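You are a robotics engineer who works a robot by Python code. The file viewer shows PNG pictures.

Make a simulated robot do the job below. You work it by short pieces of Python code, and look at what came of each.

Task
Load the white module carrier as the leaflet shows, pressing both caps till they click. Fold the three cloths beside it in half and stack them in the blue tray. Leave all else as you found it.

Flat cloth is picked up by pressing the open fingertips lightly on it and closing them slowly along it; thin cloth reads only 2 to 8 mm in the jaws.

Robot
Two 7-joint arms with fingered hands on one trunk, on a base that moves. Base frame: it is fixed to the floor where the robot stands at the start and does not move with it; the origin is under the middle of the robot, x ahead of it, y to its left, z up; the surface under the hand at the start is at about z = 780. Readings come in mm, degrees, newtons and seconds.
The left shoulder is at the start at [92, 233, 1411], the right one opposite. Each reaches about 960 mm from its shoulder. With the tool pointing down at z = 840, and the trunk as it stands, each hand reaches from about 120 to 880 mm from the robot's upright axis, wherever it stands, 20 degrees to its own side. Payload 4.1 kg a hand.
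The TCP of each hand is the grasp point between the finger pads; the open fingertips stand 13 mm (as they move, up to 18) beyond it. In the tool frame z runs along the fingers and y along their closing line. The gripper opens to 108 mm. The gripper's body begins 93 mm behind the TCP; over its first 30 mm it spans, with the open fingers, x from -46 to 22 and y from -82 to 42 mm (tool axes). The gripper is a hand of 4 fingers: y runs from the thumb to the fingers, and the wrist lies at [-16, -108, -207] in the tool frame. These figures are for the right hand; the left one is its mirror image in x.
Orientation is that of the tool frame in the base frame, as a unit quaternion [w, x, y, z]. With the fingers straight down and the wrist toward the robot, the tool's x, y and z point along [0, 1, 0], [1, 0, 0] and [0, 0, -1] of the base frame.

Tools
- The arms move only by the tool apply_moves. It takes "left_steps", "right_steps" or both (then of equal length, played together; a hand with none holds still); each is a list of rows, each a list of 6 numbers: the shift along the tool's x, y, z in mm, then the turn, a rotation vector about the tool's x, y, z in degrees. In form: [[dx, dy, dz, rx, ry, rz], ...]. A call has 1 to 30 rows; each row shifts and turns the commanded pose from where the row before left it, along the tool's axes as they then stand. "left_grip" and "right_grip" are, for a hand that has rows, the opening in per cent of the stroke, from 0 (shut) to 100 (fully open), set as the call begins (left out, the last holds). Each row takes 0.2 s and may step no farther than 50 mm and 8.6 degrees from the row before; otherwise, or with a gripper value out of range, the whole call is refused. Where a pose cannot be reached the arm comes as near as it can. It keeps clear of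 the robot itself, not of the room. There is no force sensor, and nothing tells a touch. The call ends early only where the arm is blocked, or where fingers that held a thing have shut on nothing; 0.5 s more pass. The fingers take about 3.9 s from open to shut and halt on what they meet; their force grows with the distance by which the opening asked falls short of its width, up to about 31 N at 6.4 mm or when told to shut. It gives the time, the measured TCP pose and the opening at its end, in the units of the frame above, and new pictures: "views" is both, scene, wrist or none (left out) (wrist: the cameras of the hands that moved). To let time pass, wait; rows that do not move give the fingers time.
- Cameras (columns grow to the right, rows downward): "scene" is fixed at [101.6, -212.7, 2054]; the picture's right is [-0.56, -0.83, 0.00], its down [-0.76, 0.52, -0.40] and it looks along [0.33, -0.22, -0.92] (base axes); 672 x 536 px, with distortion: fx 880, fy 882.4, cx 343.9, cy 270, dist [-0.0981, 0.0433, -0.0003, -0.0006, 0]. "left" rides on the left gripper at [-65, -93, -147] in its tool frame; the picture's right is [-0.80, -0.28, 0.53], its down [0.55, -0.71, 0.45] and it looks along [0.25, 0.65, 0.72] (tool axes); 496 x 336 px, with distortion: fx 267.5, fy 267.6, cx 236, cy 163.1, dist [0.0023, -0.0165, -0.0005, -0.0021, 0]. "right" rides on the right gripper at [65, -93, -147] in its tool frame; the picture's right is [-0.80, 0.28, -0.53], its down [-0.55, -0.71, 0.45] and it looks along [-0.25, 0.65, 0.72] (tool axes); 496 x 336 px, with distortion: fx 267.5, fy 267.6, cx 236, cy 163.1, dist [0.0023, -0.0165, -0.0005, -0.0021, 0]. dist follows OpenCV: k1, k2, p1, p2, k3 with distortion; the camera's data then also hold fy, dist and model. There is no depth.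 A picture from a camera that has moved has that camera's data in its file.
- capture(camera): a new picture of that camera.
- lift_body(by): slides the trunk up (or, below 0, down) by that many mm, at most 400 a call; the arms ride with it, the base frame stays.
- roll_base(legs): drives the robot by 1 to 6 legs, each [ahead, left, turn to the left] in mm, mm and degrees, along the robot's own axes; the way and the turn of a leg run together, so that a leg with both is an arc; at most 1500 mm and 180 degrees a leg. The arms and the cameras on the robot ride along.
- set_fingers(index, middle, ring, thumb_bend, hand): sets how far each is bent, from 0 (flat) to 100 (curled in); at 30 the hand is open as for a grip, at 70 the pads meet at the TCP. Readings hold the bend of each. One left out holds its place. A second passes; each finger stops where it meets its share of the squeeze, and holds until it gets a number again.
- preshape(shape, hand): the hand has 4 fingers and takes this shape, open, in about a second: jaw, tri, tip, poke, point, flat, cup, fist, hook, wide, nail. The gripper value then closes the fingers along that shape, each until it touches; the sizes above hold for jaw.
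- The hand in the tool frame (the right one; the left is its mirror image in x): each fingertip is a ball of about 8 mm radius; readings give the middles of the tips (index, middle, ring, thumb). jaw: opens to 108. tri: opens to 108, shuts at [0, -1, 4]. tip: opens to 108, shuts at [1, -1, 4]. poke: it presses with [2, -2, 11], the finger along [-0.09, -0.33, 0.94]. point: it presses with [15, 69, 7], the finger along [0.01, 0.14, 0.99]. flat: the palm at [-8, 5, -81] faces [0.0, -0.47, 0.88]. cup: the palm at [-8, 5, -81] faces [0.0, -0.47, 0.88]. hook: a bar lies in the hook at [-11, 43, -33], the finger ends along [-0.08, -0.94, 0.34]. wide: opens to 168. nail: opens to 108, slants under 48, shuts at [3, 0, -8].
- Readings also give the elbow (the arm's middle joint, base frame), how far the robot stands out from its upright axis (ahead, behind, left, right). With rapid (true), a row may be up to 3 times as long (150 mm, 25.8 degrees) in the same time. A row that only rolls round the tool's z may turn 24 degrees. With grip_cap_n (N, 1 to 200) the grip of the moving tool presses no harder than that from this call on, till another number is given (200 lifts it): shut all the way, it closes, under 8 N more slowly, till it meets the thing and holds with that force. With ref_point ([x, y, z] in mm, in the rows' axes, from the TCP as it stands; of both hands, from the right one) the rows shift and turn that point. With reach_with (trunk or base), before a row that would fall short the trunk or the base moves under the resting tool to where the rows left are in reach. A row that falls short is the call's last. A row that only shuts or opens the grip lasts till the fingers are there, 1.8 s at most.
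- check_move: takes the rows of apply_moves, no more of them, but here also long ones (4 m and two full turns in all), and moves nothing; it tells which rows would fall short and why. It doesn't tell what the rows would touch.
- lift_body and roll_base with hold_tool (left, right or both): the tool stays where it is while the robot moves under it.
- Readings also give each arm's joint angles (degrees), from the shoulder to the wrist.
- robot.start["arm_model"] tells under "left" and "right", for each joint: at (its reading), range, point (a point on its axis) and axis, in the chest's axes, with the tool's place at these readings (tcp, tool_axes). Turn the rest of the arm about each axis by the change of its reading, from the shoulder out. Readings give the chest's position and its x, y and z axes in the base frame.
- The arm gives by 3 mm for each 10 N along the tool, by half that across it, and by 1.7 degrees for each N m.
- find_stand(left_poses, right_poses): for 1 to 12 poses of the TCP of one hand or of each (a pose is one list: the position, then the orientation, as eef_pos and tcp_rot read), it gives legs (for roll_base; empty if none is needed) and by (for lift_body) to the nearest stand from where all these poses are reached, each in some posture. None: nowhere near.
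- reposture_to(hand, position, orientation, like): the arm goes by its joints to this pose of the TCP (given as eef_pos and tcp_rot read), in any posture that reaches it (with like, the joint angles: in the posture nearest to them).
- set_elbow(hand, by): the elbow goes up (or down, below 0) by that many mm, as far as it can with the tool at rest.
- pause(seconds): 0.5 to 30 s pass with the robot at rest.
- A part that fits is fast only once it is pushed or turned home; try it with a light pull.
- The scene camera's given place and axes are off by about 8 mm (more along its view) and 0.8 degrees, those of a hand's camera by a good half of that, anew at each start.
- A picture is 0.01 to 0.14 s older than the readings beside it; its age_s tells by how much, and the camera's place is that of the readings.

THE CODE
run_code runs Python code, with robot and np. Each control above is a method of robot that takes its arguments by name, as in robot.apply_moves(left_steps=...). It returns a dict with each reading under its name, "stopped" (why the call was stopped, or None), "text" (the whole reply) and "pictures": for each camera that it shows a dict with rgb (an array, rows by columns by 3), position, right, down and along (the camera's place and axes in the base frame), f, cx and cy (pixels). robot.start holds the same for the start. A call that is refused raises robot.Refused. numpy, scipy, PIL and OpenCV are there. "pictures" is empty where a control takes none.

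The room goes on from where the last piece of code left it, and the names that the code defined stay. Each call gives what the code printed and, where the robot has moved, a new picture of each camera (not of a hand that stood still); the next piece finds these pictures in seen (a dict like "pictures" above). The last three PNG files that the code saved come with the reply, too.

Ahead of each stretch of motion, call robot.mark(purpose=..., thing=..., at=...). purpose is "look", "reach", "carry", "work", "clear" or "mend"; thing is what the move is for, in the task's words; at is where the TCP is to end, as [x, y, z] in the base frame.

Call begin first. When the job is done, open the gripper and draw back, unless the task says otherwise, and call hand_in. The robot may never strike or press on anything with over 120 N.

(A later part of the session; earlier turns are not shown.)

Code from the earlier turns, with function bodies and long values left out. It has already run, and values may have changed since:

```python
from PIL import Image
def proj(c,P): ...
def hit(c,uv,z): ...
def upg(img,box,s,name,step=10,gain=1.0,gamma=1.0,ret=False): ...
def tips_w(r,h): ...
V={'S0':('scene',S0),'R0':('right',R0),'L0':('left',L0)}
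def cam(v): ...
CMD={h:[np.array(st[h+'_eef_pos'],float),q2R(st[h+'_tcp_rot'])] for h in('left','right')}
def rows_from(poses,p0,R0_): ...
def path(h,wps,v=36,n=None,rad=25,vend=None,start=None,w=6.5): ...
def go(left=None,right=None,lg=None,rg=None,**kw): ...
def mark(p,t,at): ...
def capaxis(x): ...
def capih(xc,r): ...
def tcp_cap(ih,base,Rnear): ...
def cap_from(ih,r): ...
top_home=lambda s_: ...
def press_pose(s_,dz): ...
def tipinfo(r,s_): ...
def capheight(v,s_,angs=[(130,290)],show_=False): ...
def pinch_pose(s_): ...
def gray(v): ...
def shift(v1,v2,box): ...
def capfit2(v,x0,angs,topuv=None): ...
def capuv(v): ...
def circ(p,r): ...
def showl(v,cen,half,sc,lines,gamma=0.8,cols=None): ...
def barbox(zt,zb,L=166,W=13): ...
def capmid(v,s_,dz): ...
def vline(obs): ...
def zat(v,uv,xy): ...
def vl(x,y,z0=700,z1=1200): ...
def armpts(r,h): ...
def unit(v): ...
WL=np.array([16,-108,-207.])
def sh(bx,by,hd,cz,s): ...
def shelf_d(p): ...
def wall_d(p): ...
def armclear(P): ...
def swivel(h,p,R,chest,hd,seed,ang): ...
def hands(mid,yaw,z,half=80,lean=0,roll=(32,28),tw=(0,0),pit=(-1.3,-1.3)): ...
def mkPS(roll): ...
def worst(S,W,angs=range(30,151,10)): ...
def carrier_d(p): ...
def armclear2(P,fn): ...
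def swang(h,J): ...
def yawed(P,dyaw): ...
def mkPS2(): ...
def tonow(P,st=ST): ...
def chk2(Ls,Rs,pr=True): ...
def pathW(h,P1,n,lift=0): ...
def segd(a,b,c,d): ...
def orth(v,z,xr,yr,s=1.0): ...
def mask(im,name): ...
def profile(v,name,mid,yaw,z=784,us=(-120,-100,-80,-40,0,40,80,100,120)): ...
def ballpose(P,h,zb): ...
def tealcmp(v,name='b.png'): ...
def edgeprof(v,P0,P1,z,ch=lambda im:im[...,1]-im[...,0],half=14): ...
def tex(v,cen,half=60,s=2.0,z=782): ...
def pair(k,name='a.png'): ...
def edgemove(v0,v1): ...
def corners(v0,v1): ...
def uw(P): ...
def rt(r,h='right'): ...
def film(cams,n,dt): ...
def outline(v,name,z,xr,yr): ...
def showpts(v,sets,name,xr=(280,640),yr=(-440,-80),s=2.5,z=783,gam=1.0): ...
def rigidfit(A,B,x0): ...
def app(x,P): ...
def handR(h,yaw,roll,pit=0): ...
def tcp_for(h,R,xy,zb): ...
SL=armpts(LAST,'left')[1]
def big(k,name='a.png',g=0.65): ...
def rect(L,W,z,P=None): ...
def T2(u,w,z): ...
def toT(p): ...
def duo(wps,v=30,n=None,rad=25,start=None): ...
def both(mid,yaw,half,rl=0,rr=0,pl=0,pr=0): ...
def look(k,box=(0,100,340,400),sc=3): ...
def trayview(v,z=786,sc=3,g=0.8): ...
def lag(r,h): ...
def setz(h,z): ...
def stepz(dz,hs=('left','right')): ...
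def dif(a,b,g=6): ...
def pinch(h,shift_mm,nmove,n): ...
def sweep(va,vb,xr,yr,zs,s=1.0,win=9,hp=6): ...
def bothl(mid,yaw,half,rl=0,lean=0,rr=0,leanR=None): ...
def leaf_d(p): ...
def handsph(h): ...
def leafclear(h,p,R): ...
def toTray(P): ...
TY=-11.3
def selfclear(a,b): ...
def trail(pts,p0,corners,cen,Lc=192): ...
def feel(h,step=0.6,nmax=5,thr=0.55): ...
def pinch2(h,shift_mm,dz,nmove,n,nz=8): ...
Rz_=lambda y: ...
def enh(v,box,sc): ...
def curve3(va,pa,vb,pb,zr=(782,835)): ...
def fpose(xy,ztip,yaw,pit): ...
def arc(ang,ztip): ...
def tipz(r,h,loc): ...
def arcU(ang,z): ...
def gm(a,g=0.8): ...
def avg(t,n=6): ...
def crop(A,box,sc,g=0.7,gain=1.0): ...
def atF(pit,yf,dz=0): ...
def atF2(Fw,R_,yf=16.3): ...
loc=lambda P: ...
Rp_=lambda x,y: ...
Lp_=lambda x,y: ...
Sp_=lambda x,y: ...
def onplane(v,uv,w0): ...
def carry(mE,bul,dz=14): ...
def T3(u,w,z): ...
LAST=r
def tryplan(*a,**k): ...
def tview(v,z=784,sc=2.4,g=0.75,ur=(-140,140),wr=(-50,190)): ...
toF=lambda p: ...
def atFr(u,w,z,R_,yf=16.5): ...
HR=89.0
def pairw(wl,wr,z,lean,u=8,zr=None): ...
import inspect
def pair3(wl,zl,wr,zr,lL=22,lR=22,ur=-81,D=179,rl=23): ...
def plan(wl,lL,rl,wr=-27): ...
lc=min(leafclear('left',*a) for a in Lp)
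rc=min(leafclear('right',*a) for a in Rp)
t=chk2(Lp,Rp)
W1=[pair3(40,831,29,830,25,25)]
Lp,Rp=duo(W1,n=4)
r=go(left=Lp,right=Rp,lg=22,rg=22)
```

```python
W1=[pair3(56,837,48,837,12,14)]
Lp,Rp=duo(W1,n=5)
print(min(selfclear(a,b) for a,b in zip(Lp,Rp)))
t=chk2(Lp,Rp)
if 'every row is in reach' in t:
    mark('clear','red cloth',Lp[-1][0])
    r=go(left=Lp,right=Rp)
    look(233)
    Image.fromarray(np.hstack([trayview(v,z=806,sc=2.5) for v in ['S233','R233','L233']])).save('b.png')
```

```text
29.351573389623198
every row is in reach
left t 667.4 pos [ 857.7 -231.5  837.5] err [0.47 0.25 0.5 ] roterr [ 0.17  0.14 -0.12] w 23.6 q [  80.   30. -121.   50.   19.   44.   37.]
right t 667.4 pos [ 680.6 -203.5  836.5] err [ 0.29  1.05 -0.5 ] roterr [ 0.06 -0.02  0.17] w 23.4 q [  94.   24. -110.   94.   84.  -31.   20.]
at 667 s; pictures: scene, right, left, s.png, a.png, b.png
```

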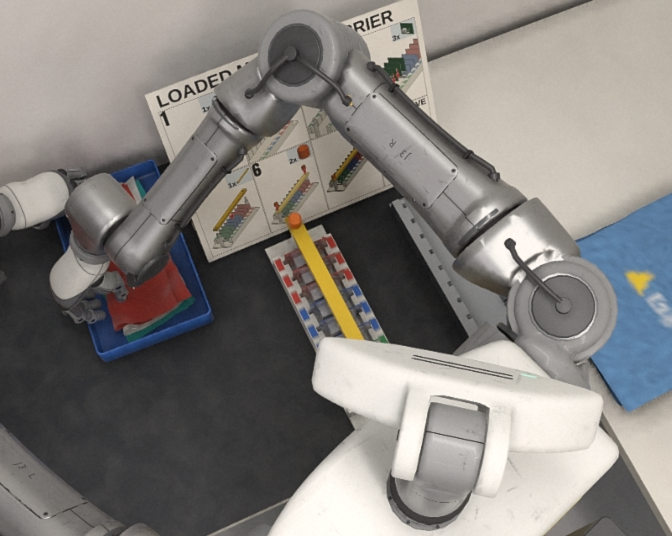

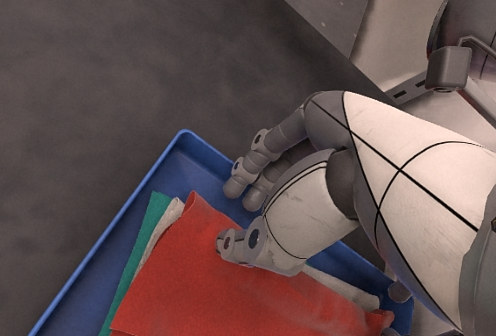

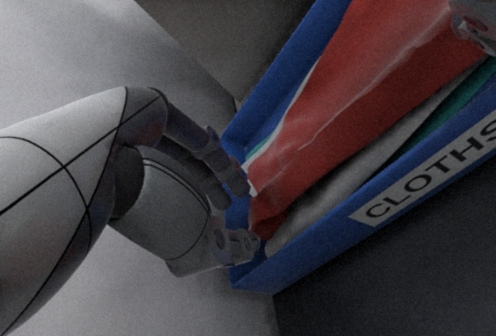

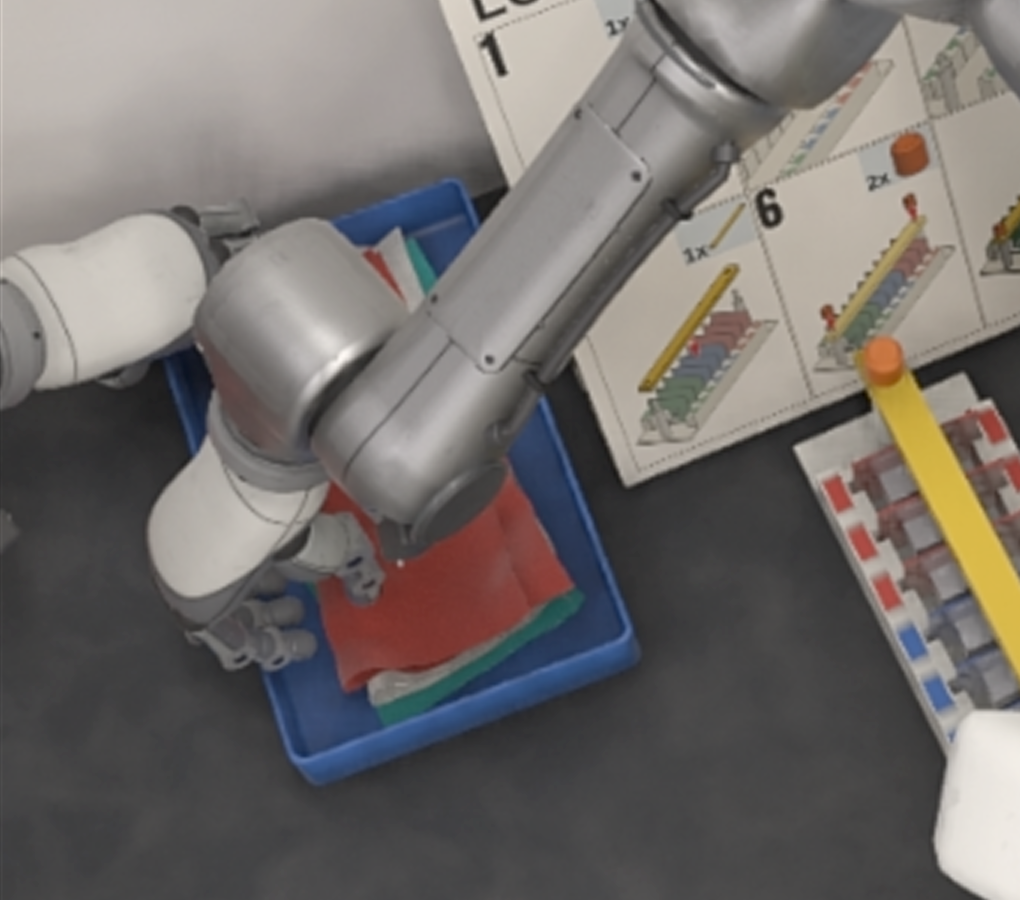

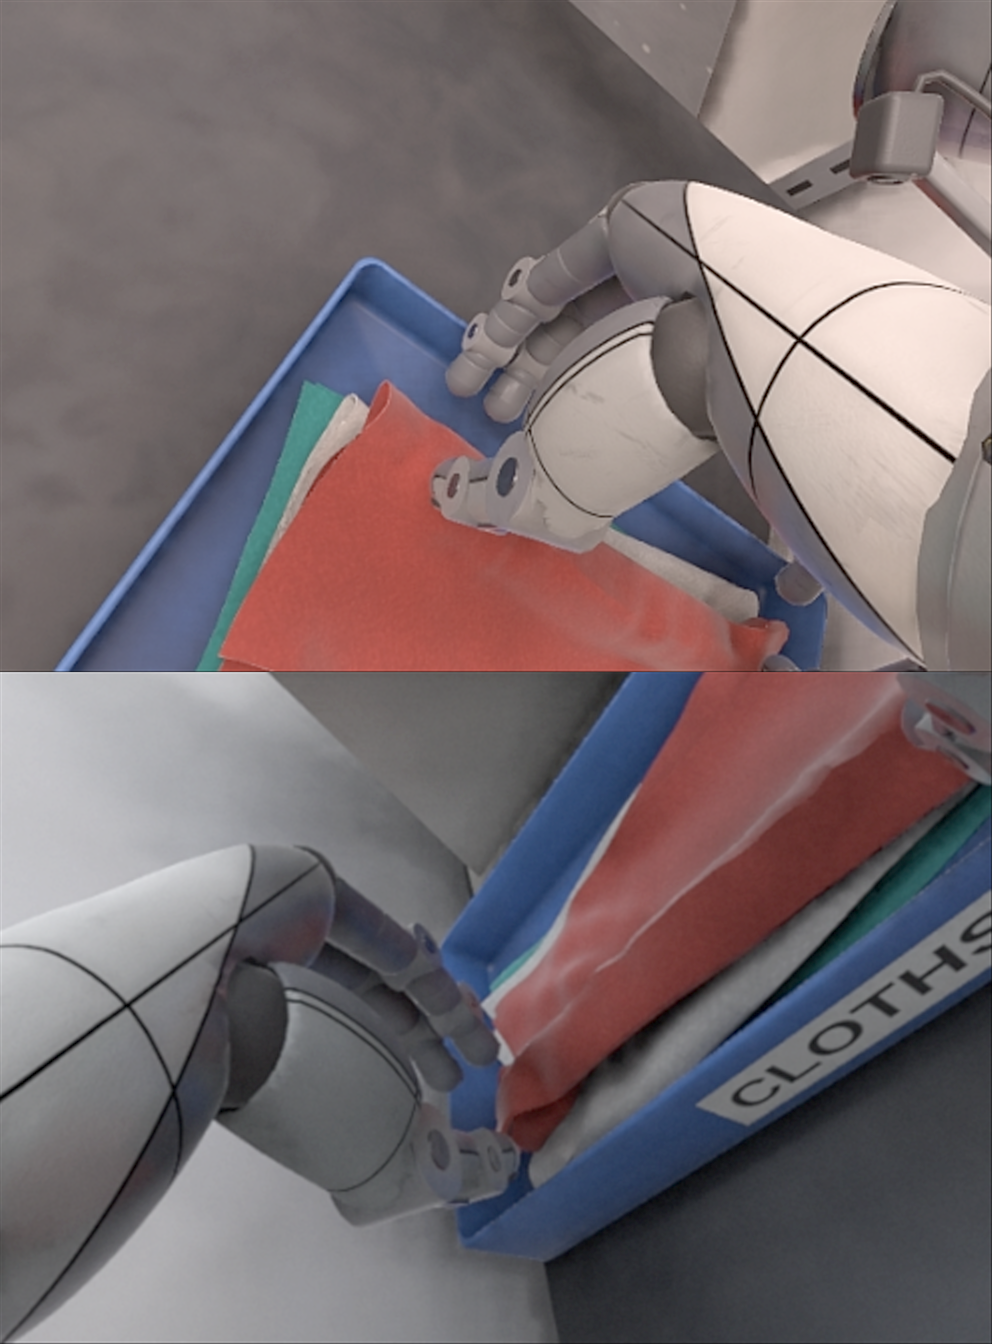

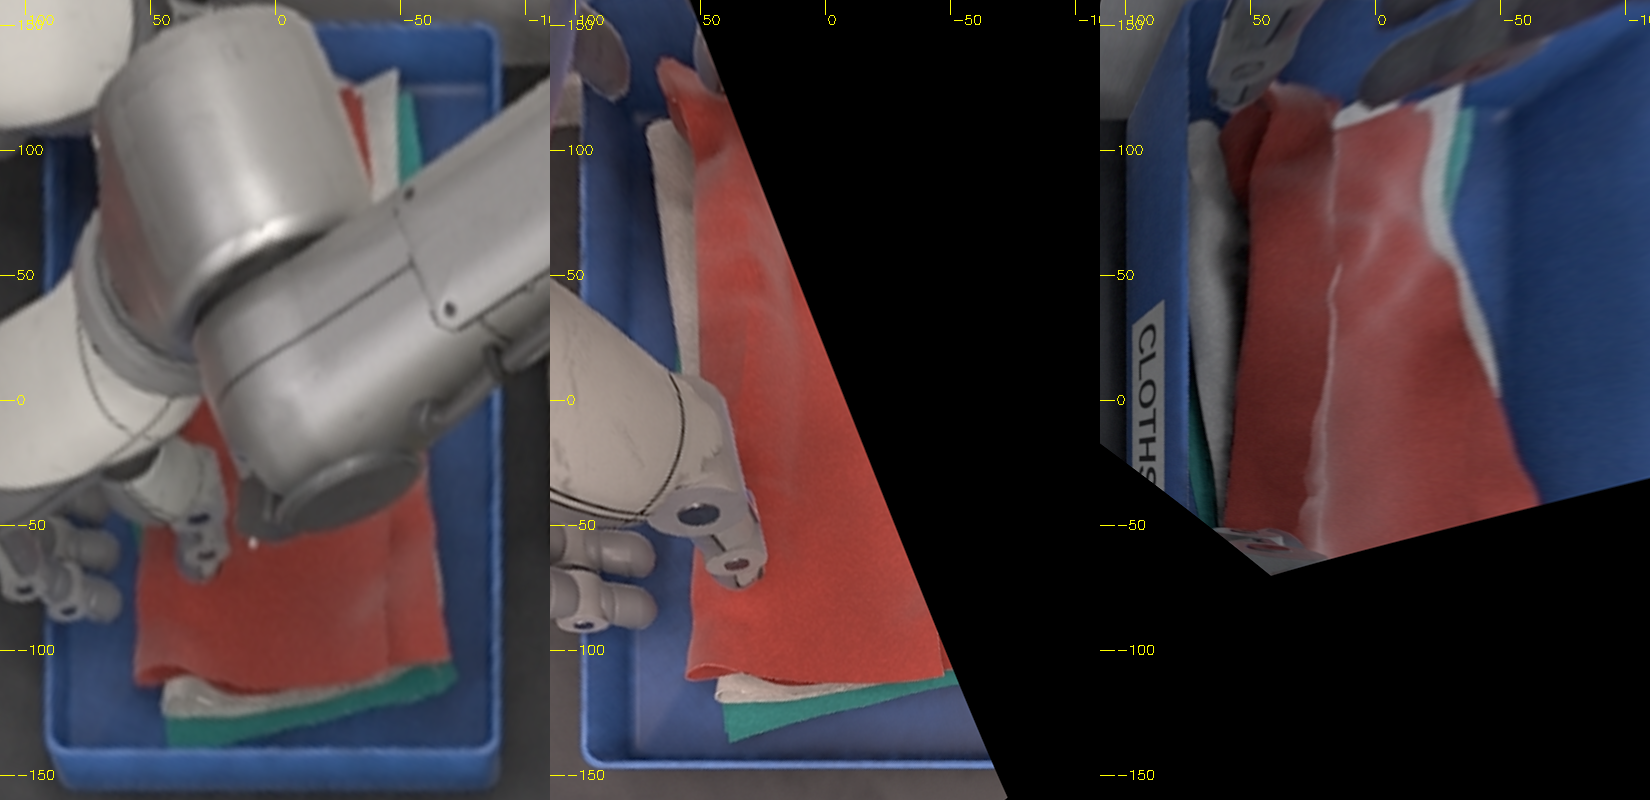

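```python
A=upg(V['L233'][1]['rgb'],np.array((215,120,365,270)),6.5,None,20,ret=True,gamma=0.6)
Image.fromarray(A).save('a.png')
A=upg(V['R233'][1]['rgb'],np.array((290,260,430,336)),7,None,20,ret=True,gamma=0.9)
Image.fromarray(A).save('b.png')
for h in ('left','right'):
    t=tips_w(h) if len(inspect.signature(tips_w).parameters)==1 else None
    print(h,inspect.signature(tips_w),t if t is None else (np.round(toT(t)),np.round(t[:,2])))
```

```text
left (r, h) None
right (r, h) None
at 667 s; pictures: a.png, b.png
```

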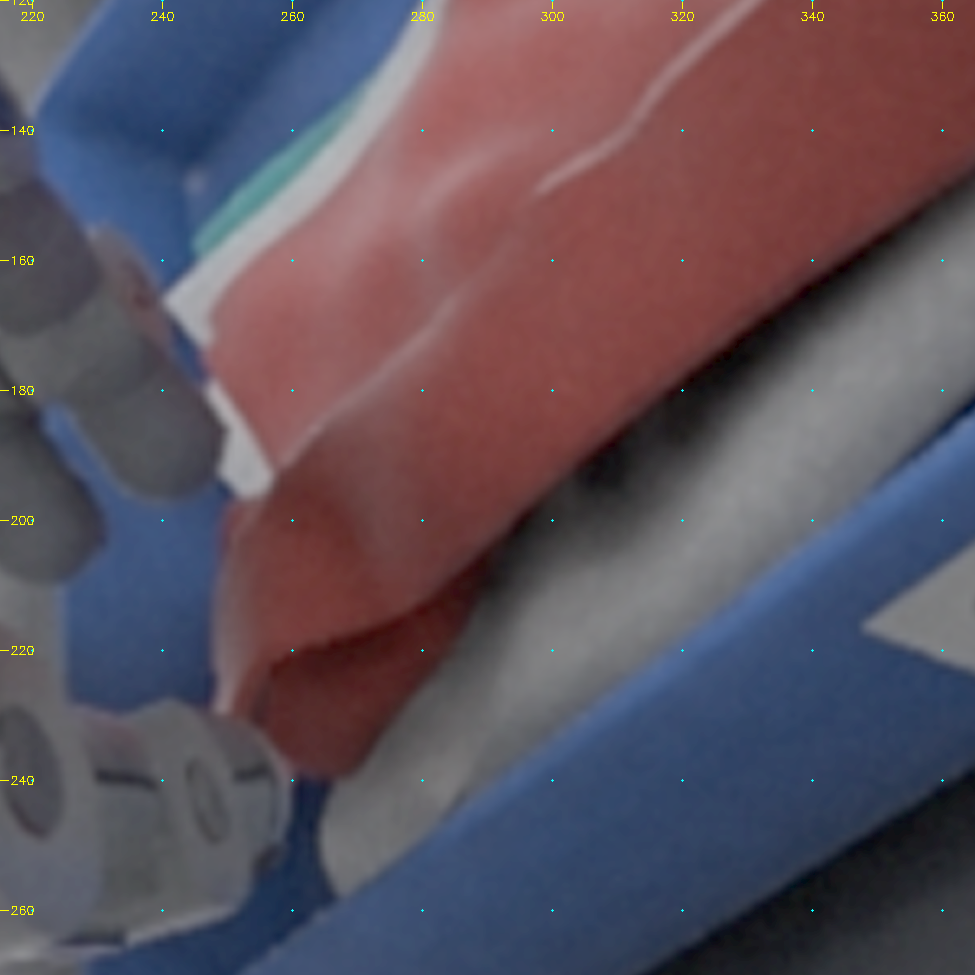

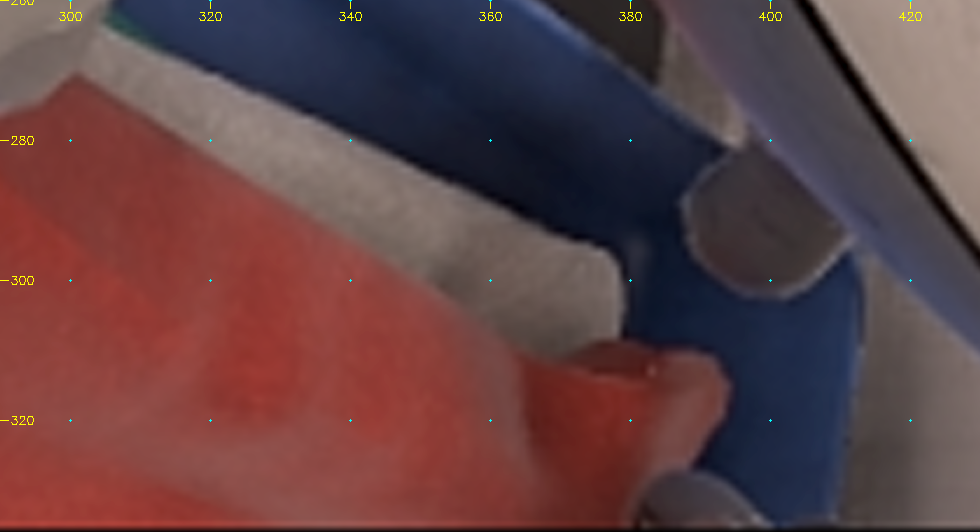

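```python
RRn=bothl(T2(0,0,900),TY,HR,23,8)[1][1]
Rp=path('right',[(T2(-84,50,870),CMD['right'][1]),(T2(-125,10,950),RRn)],v=30)
print(len(Rp),min(selfclear(tuple(CMD['left']),b) for b in Rp))
r=robot.check_move(right_steps=rows_from(Rp,*CMD['right'])); print(r['text'][:200])
if 'every row is in reach' in r['text']:
    mark('clear','red cloth',Rp[-1][0])
    r=go(right=Rp,rg=40)
    look(234)
    Image.fromarray(np.hstack([trayview(v,z=806,sc=2.5) for v in ['S234','R234','L234']])).save('b.png')
```

```text
8 29.766651444652524
every row is in reach
right fingertips at the last pose, as now bent (base frame): [[625.0, -212.0, 942.0], [643.0, -215.0, 943.0], [660.0, -218.0, 947.0], [627.0, -252.0, 949.0]]
right t 669.6 pos [ 629.9 -232.4  949.5] err [ 0.18  0.79 -0.5 ] roterr [ 0.06 -0.12 -0.25] w 40.3 q [ 100.   38. -106.  116.   71.  -33.   38.]
at 670 s; pictures: scene, right, s.png, a.png, b.png
```

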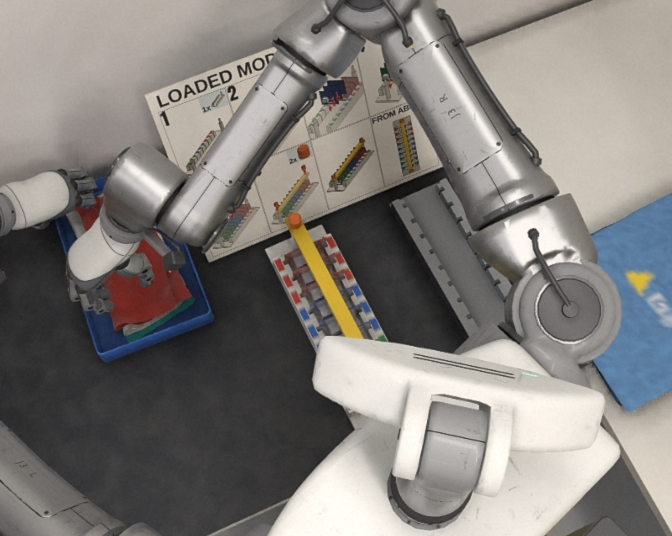

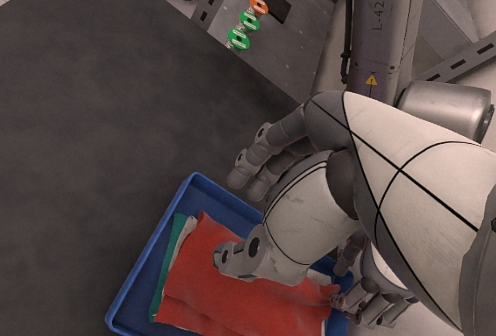

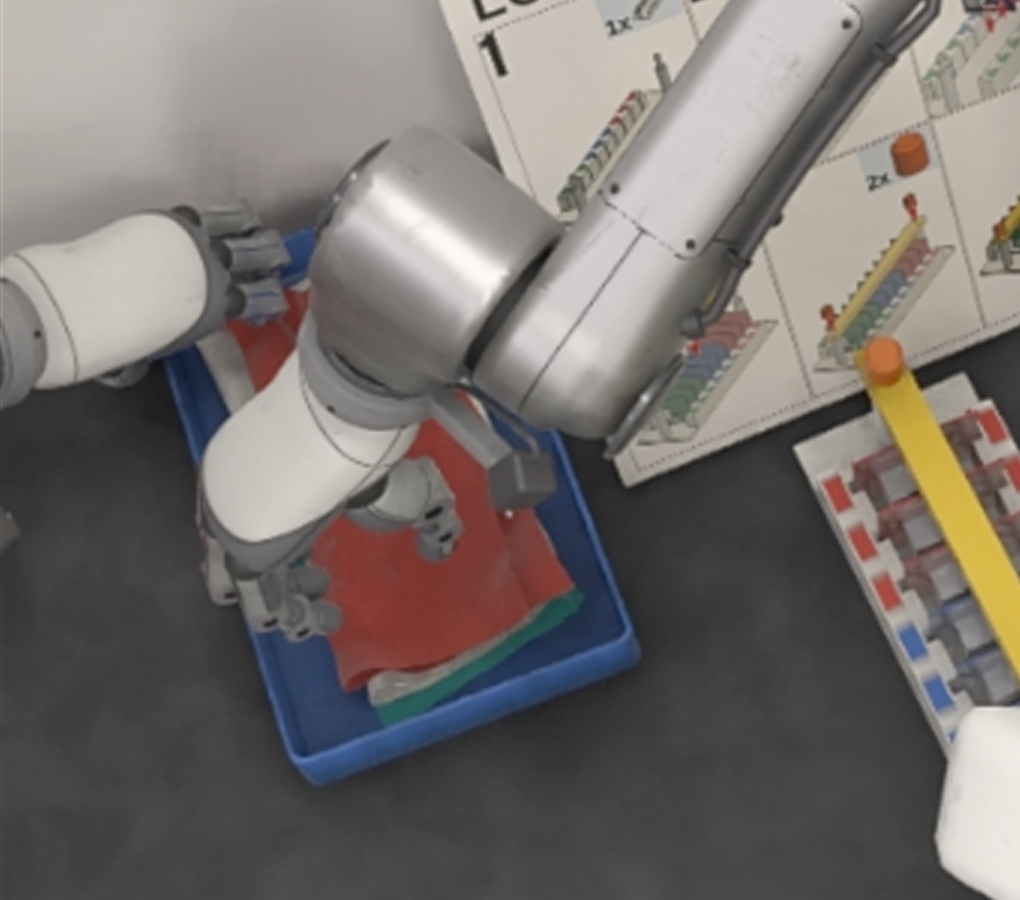

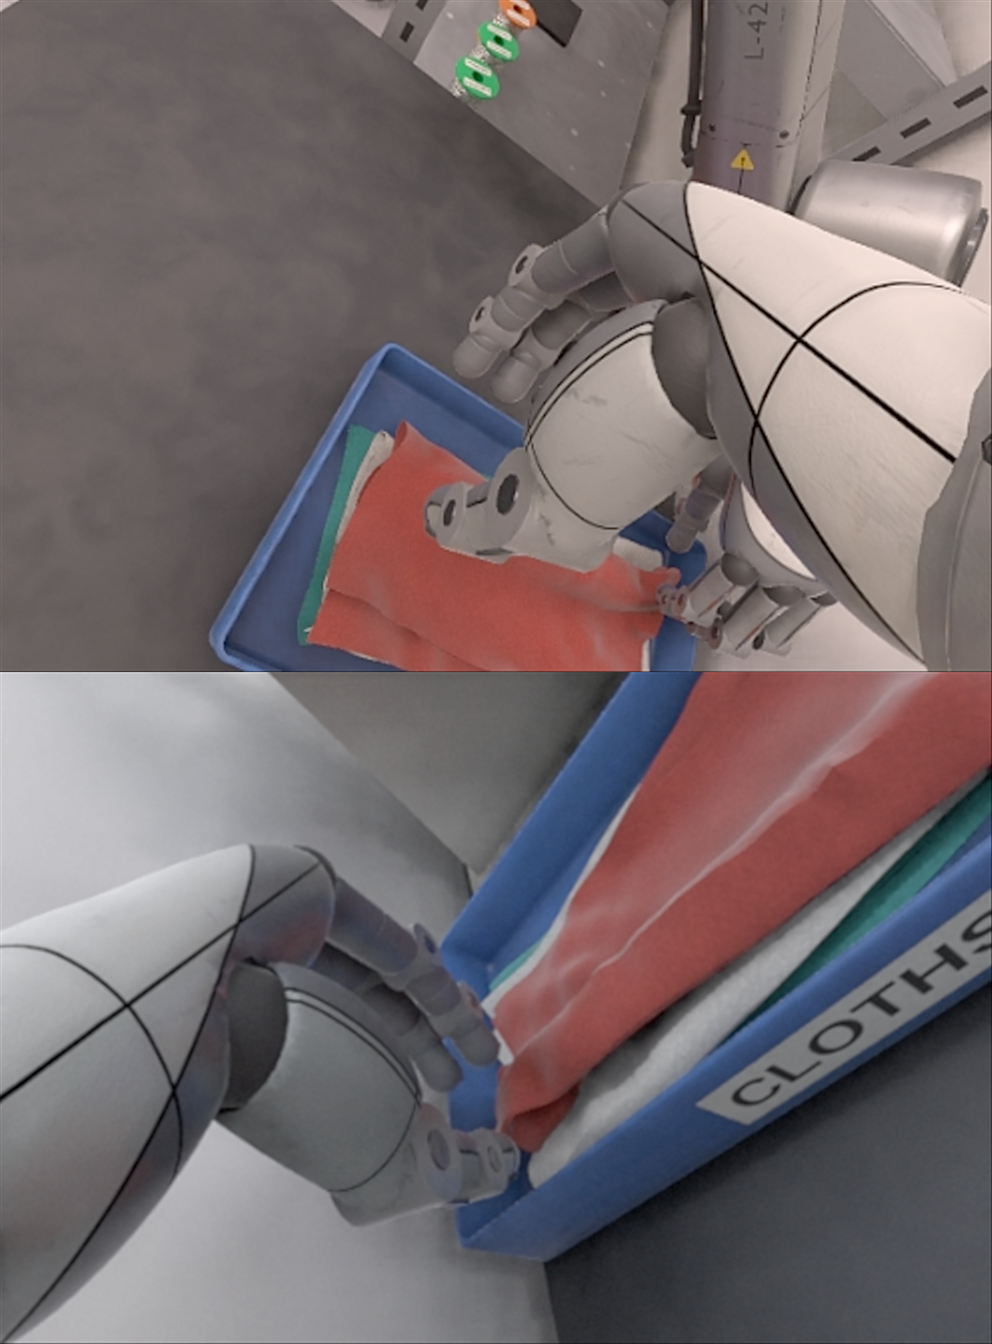

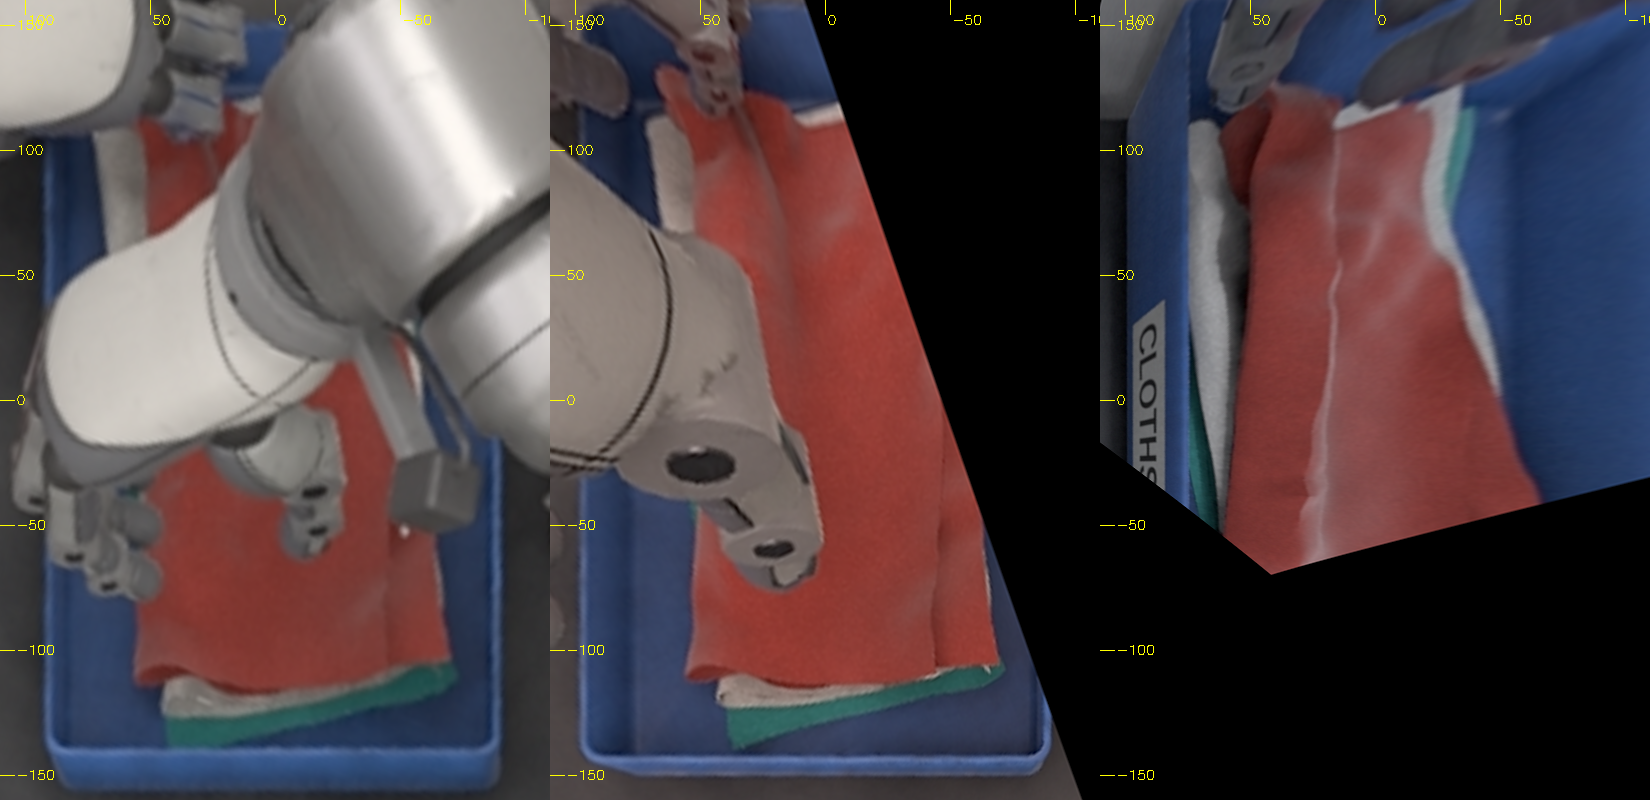

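```python
A=upg(V['R234'][1]['rgb'],np.array((270,262,370,336)),9.5,None,10,ret=True,gamma=0.9)
B=upg(V['L234'][1]['rgb'],np.array((225,150,325,250)),9.5,None,10,ret=True,gamma=0.8)
Image.fromarray(np.vstack([A,B])).save('a.png')
def along(v,uv,others,zs=(800,805,810,815,820,825,830)):
    for z in zs:
        P=hit(cam(v),uv,z); print(v,uv,z,np.round(toT(P)),[np.round(proj(cam(o),P),1) for o in others])
along('L234',(257,194),['R234','S234']); along('L234',(249,229),['R234','R233']); along('L234',(299,149),['R234','S234'])
A=upg(V['S234'][1]['rgb'],np.array((55,180,125,250)),12,None,10,ret=True,gamma=0.8); Image.fromarray(A).save('s.png')
```

```text
L234 (257, 194) 800 [115.  10.] [array([321.3, 321.6]), array([102.3, 198.2])]
L234 (257, 194) 805 [110.  16.] [array([321.9, 315.7]), array([ 98.9, 200.8])]
L234 (257, 194) 810 [104.  22.] [array([322.6, 309.8]), array([ 95.5, 203.5])]
L234 (257, 194) 815 [98. 28.] [array([323.3, 303.8]), array([ 92. , 206.2])]
L234 (257, 194) 820 [93. 34.] [array([324. , 297.7]), array([ 88.5, 208.9])]
L234 (257, 194) 825 [87. 40.] [array([324.6, 291.5]), array([ 85. , 211.7])]
L234 (257, 194) 830 [82. 46.] [array([325.3, 285.3]), array([ 81.4, 214.5])]
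L234 (249, 229) 800 [134.  35.] [array([333.6, 307.7]), array([381.3, 343.2])]
L234 (249, 229) 805 [127.  40.] [array([333.9, 302.5]), array([382.8, 336.7])]
L234 (249, 229) 810 [121.  45.] [array([334.1, 297.3]), array([384.4, 330. ])]
L234 (249, 229) 815 [115.  51.] [array([334.3, 292. ]), array([385.9, 323.1])]
L234 (249, 229) 820 [108.  56.] [array([334.5, 286.6]), array([387.6, 316. ])]
L234 (249, 229) 825 [102.  61.] [array([334.8, 281.1]), array([389.2, 308.6])]
L234 (249, 229) 830 [96. 66.] [array([335. , 275.5]), array([390.9, 301.1])]
L234 (299, 149) 800 [57.  8.] [array([289.8, 305.9]), array([113.6, 227.6])]
L234 (299, 149) 805 [54. 14.] [array([291.6, 300.3]), array([109.8, 229.2])]
L234 (299, 149) 810 [50. 20.] [array([293.4, 294.7]), array([105.9, 230.9])]
L234 (299, 149) 815 [47. 26.] [array([295.2, 289. ]), array([102. , 232.6])]
L234 (299, 149) 820 [44. 33.] [array([297.1, 283.2]), array([ 98. , 234.3])]
L234 (299, 149) 825 [41. 39.] [array([298.9, 277.5]), array([ 94., 236.])]
L234 (299, 149) 830 [37. 45.] [array([300.8, 271.6]), array([ 90. , 237.8])]
at 670 s; pictures: a.png, s.png
```

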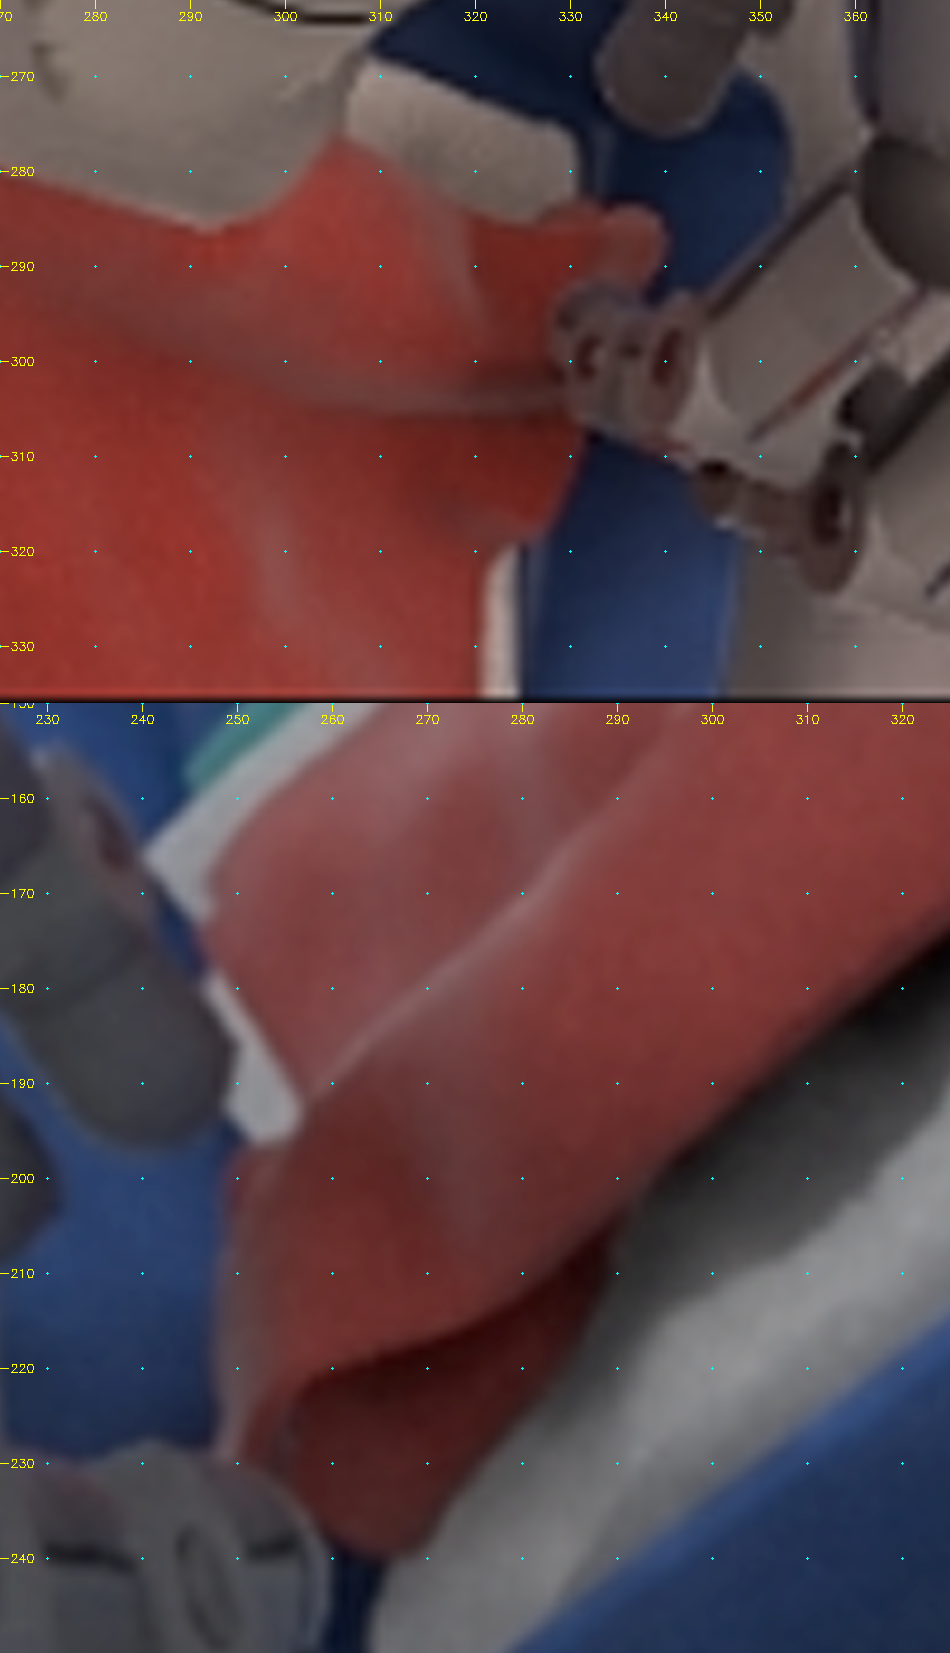

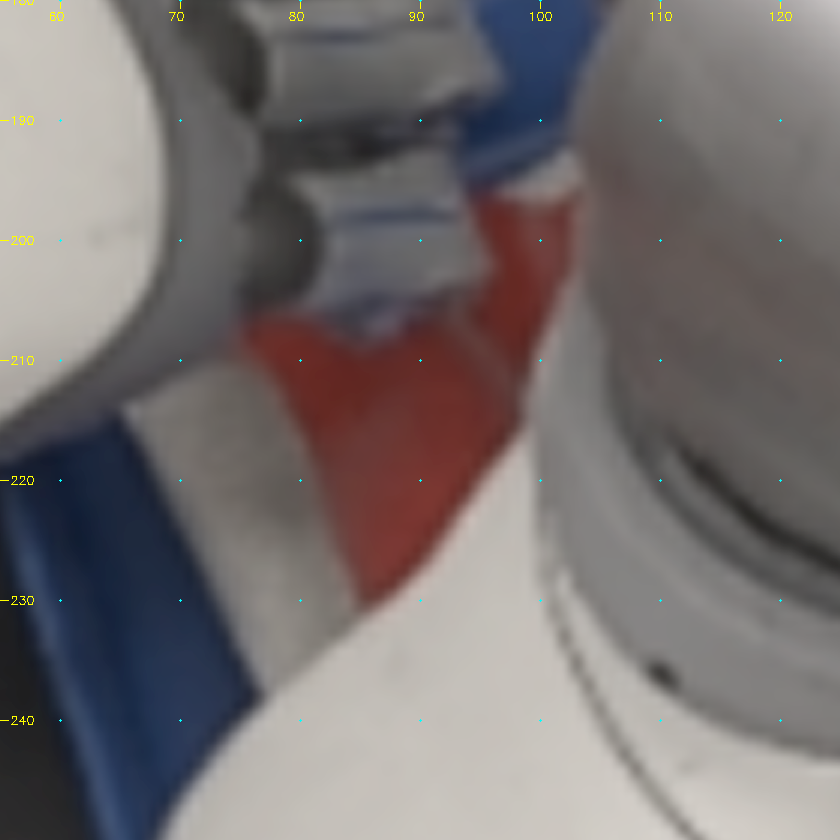

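```python
pL,RL=CMD['left']; pR,RR=CMD['right']
RLe=bothl(T2(0,0,900),TY,HR,15,8)[0][1]
RRe=handR('right',TY,-10,0)
W=[((pL+np.array([-3,3,50]),RL),(pR+np.array([-40,-2,14]),RR)),
   ((np.array([660,-50,985.]),RLe),(np.array([430,-270,1010.]),RRe))]
Lp,Rp=duo(W,v=42,rad=25)
print(len(Lp),round(min(selfclear(a,b) for a,b in zip(Lp,Rp))),[round(worst(SL,a[0]+a[1]@WL)) for a in Lp],round(min(leafclear('right',*a) for a in Rp)))
t=chk2(Lp,Rp)
print(LAST['left_elbow'],LAST['right_elbow'],robot.start['left_eef_pos'],robot.start['right_eef_pos'],LAST['robot x, y, heading'])
```

```text
11 115 [112, 102, 73, 43, 21, 4, -4, -6, -8, -10, -10] 172
every row is in reach
[518.0, 4.0, 1167.0] [596.0, -619.0, 1327.0] [682.7, -76.2, 972.0] [382.9, -555.7, 1008.1] [102.1, -362.9, 7.7]
at 670 s; pictures: scene
```

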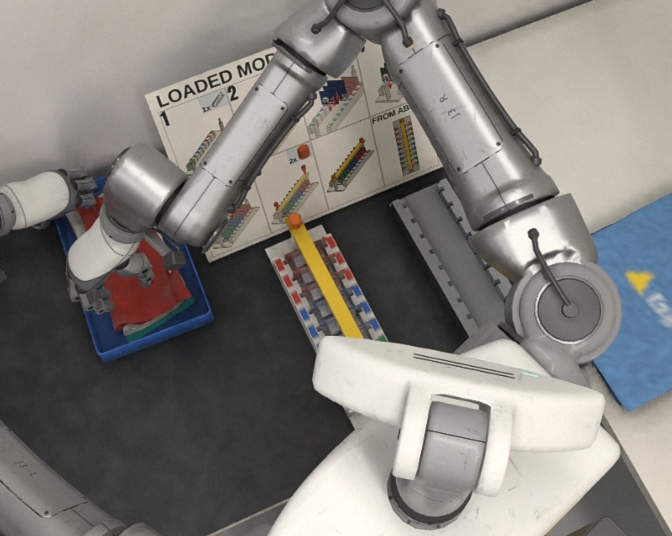

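```python
print(SL,WL)
for x in (700,750,800,830):
    print(x,[(y,z,round(worst(SL,np.array([x,y,z])+RL@WL))) for y in (-170,-140,-110) for z in (930,980)])
```

```text
[ 159.36 -116.13 1235.31] [  16. -108. -207.]
700 [(-170, 930, 18), (-170, 980, 19), (-140, 930, 12), (-140, 980, 15), (-110, 930, 5), (-110, 980, 6)]
750 [(-170, 930, 15), (-170, 980, 12), (-140, 930, 3), (-140, 980, 1), (-110, 930, -7), (-110, 980, -6)]
800 [(-170, 930, 26), (-170, 980, 21), (-140, 930, 14), (-140, 980, 9), (-110, 930, 1), (-110, 980, -4)]
830 [(-170, 930, 42), (-170, 980, 35), (-140, 930, 29), (-140, 980, 23), (-110, 930, 15), (-110, 980, 9)]
at 670 s; pictures: none, as the robot has not moved
```

```python
RLe=bothl(T2(0,0,900),TY,HR,23,4)[0][1]
W=[((pL+np.array([-2,2,55]),RL),(pR+np.array([-65,-10,22]),RR)),
   ((np.array([820,-172,985.]),RLe),(np.array([440,-275,1010.]),RRe))]
Lp,Rp=duo(W,v=36,rad=25)
ws=[round(worst(SL,a[0]+a[1]@WL)) for a in Lp]
print(len(Lp),round(min(selfclear(a,b) for a,b in zip(Lp,Rp))),ws)
t=chk2(Lp,Rp)
if 'every row is in reach' in t and min(ws)>=22:
    mark('clear','red cloth',Lp[-1][0])
    r=go(left=Lp,right=Rp,lg=70,rg=90)
    look(235)
    Image.fromarray(np.hstack([trayview(v,z=804,sc=2.5) for v in ['S235','R235','L235']])).save('b.png')
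```

```text
9 117 [114, 108, 97, 81, 64, 52, 44, 40, 38]
every row is in reach
left t 672.7 pos [ 820.8 -171.8  984.9] err [ 0.8  0.2 -0.1] roterr [ 0.38 -0.01 -0.34] w 74.9 q [  99.   46. -127.   73.   10.   41.   45.]
right t 672.7 pos [ 439.4 -274.4 1009.4] err [-0.6  0.6 -0.6] roterr [-0.03  0.15 -0.01] w 96.5 q [ 112.   46. -122.  144.   18.  -23.   98.]
at 673 s; pictures: scene, right, left, s.png, a.png, b.png
```

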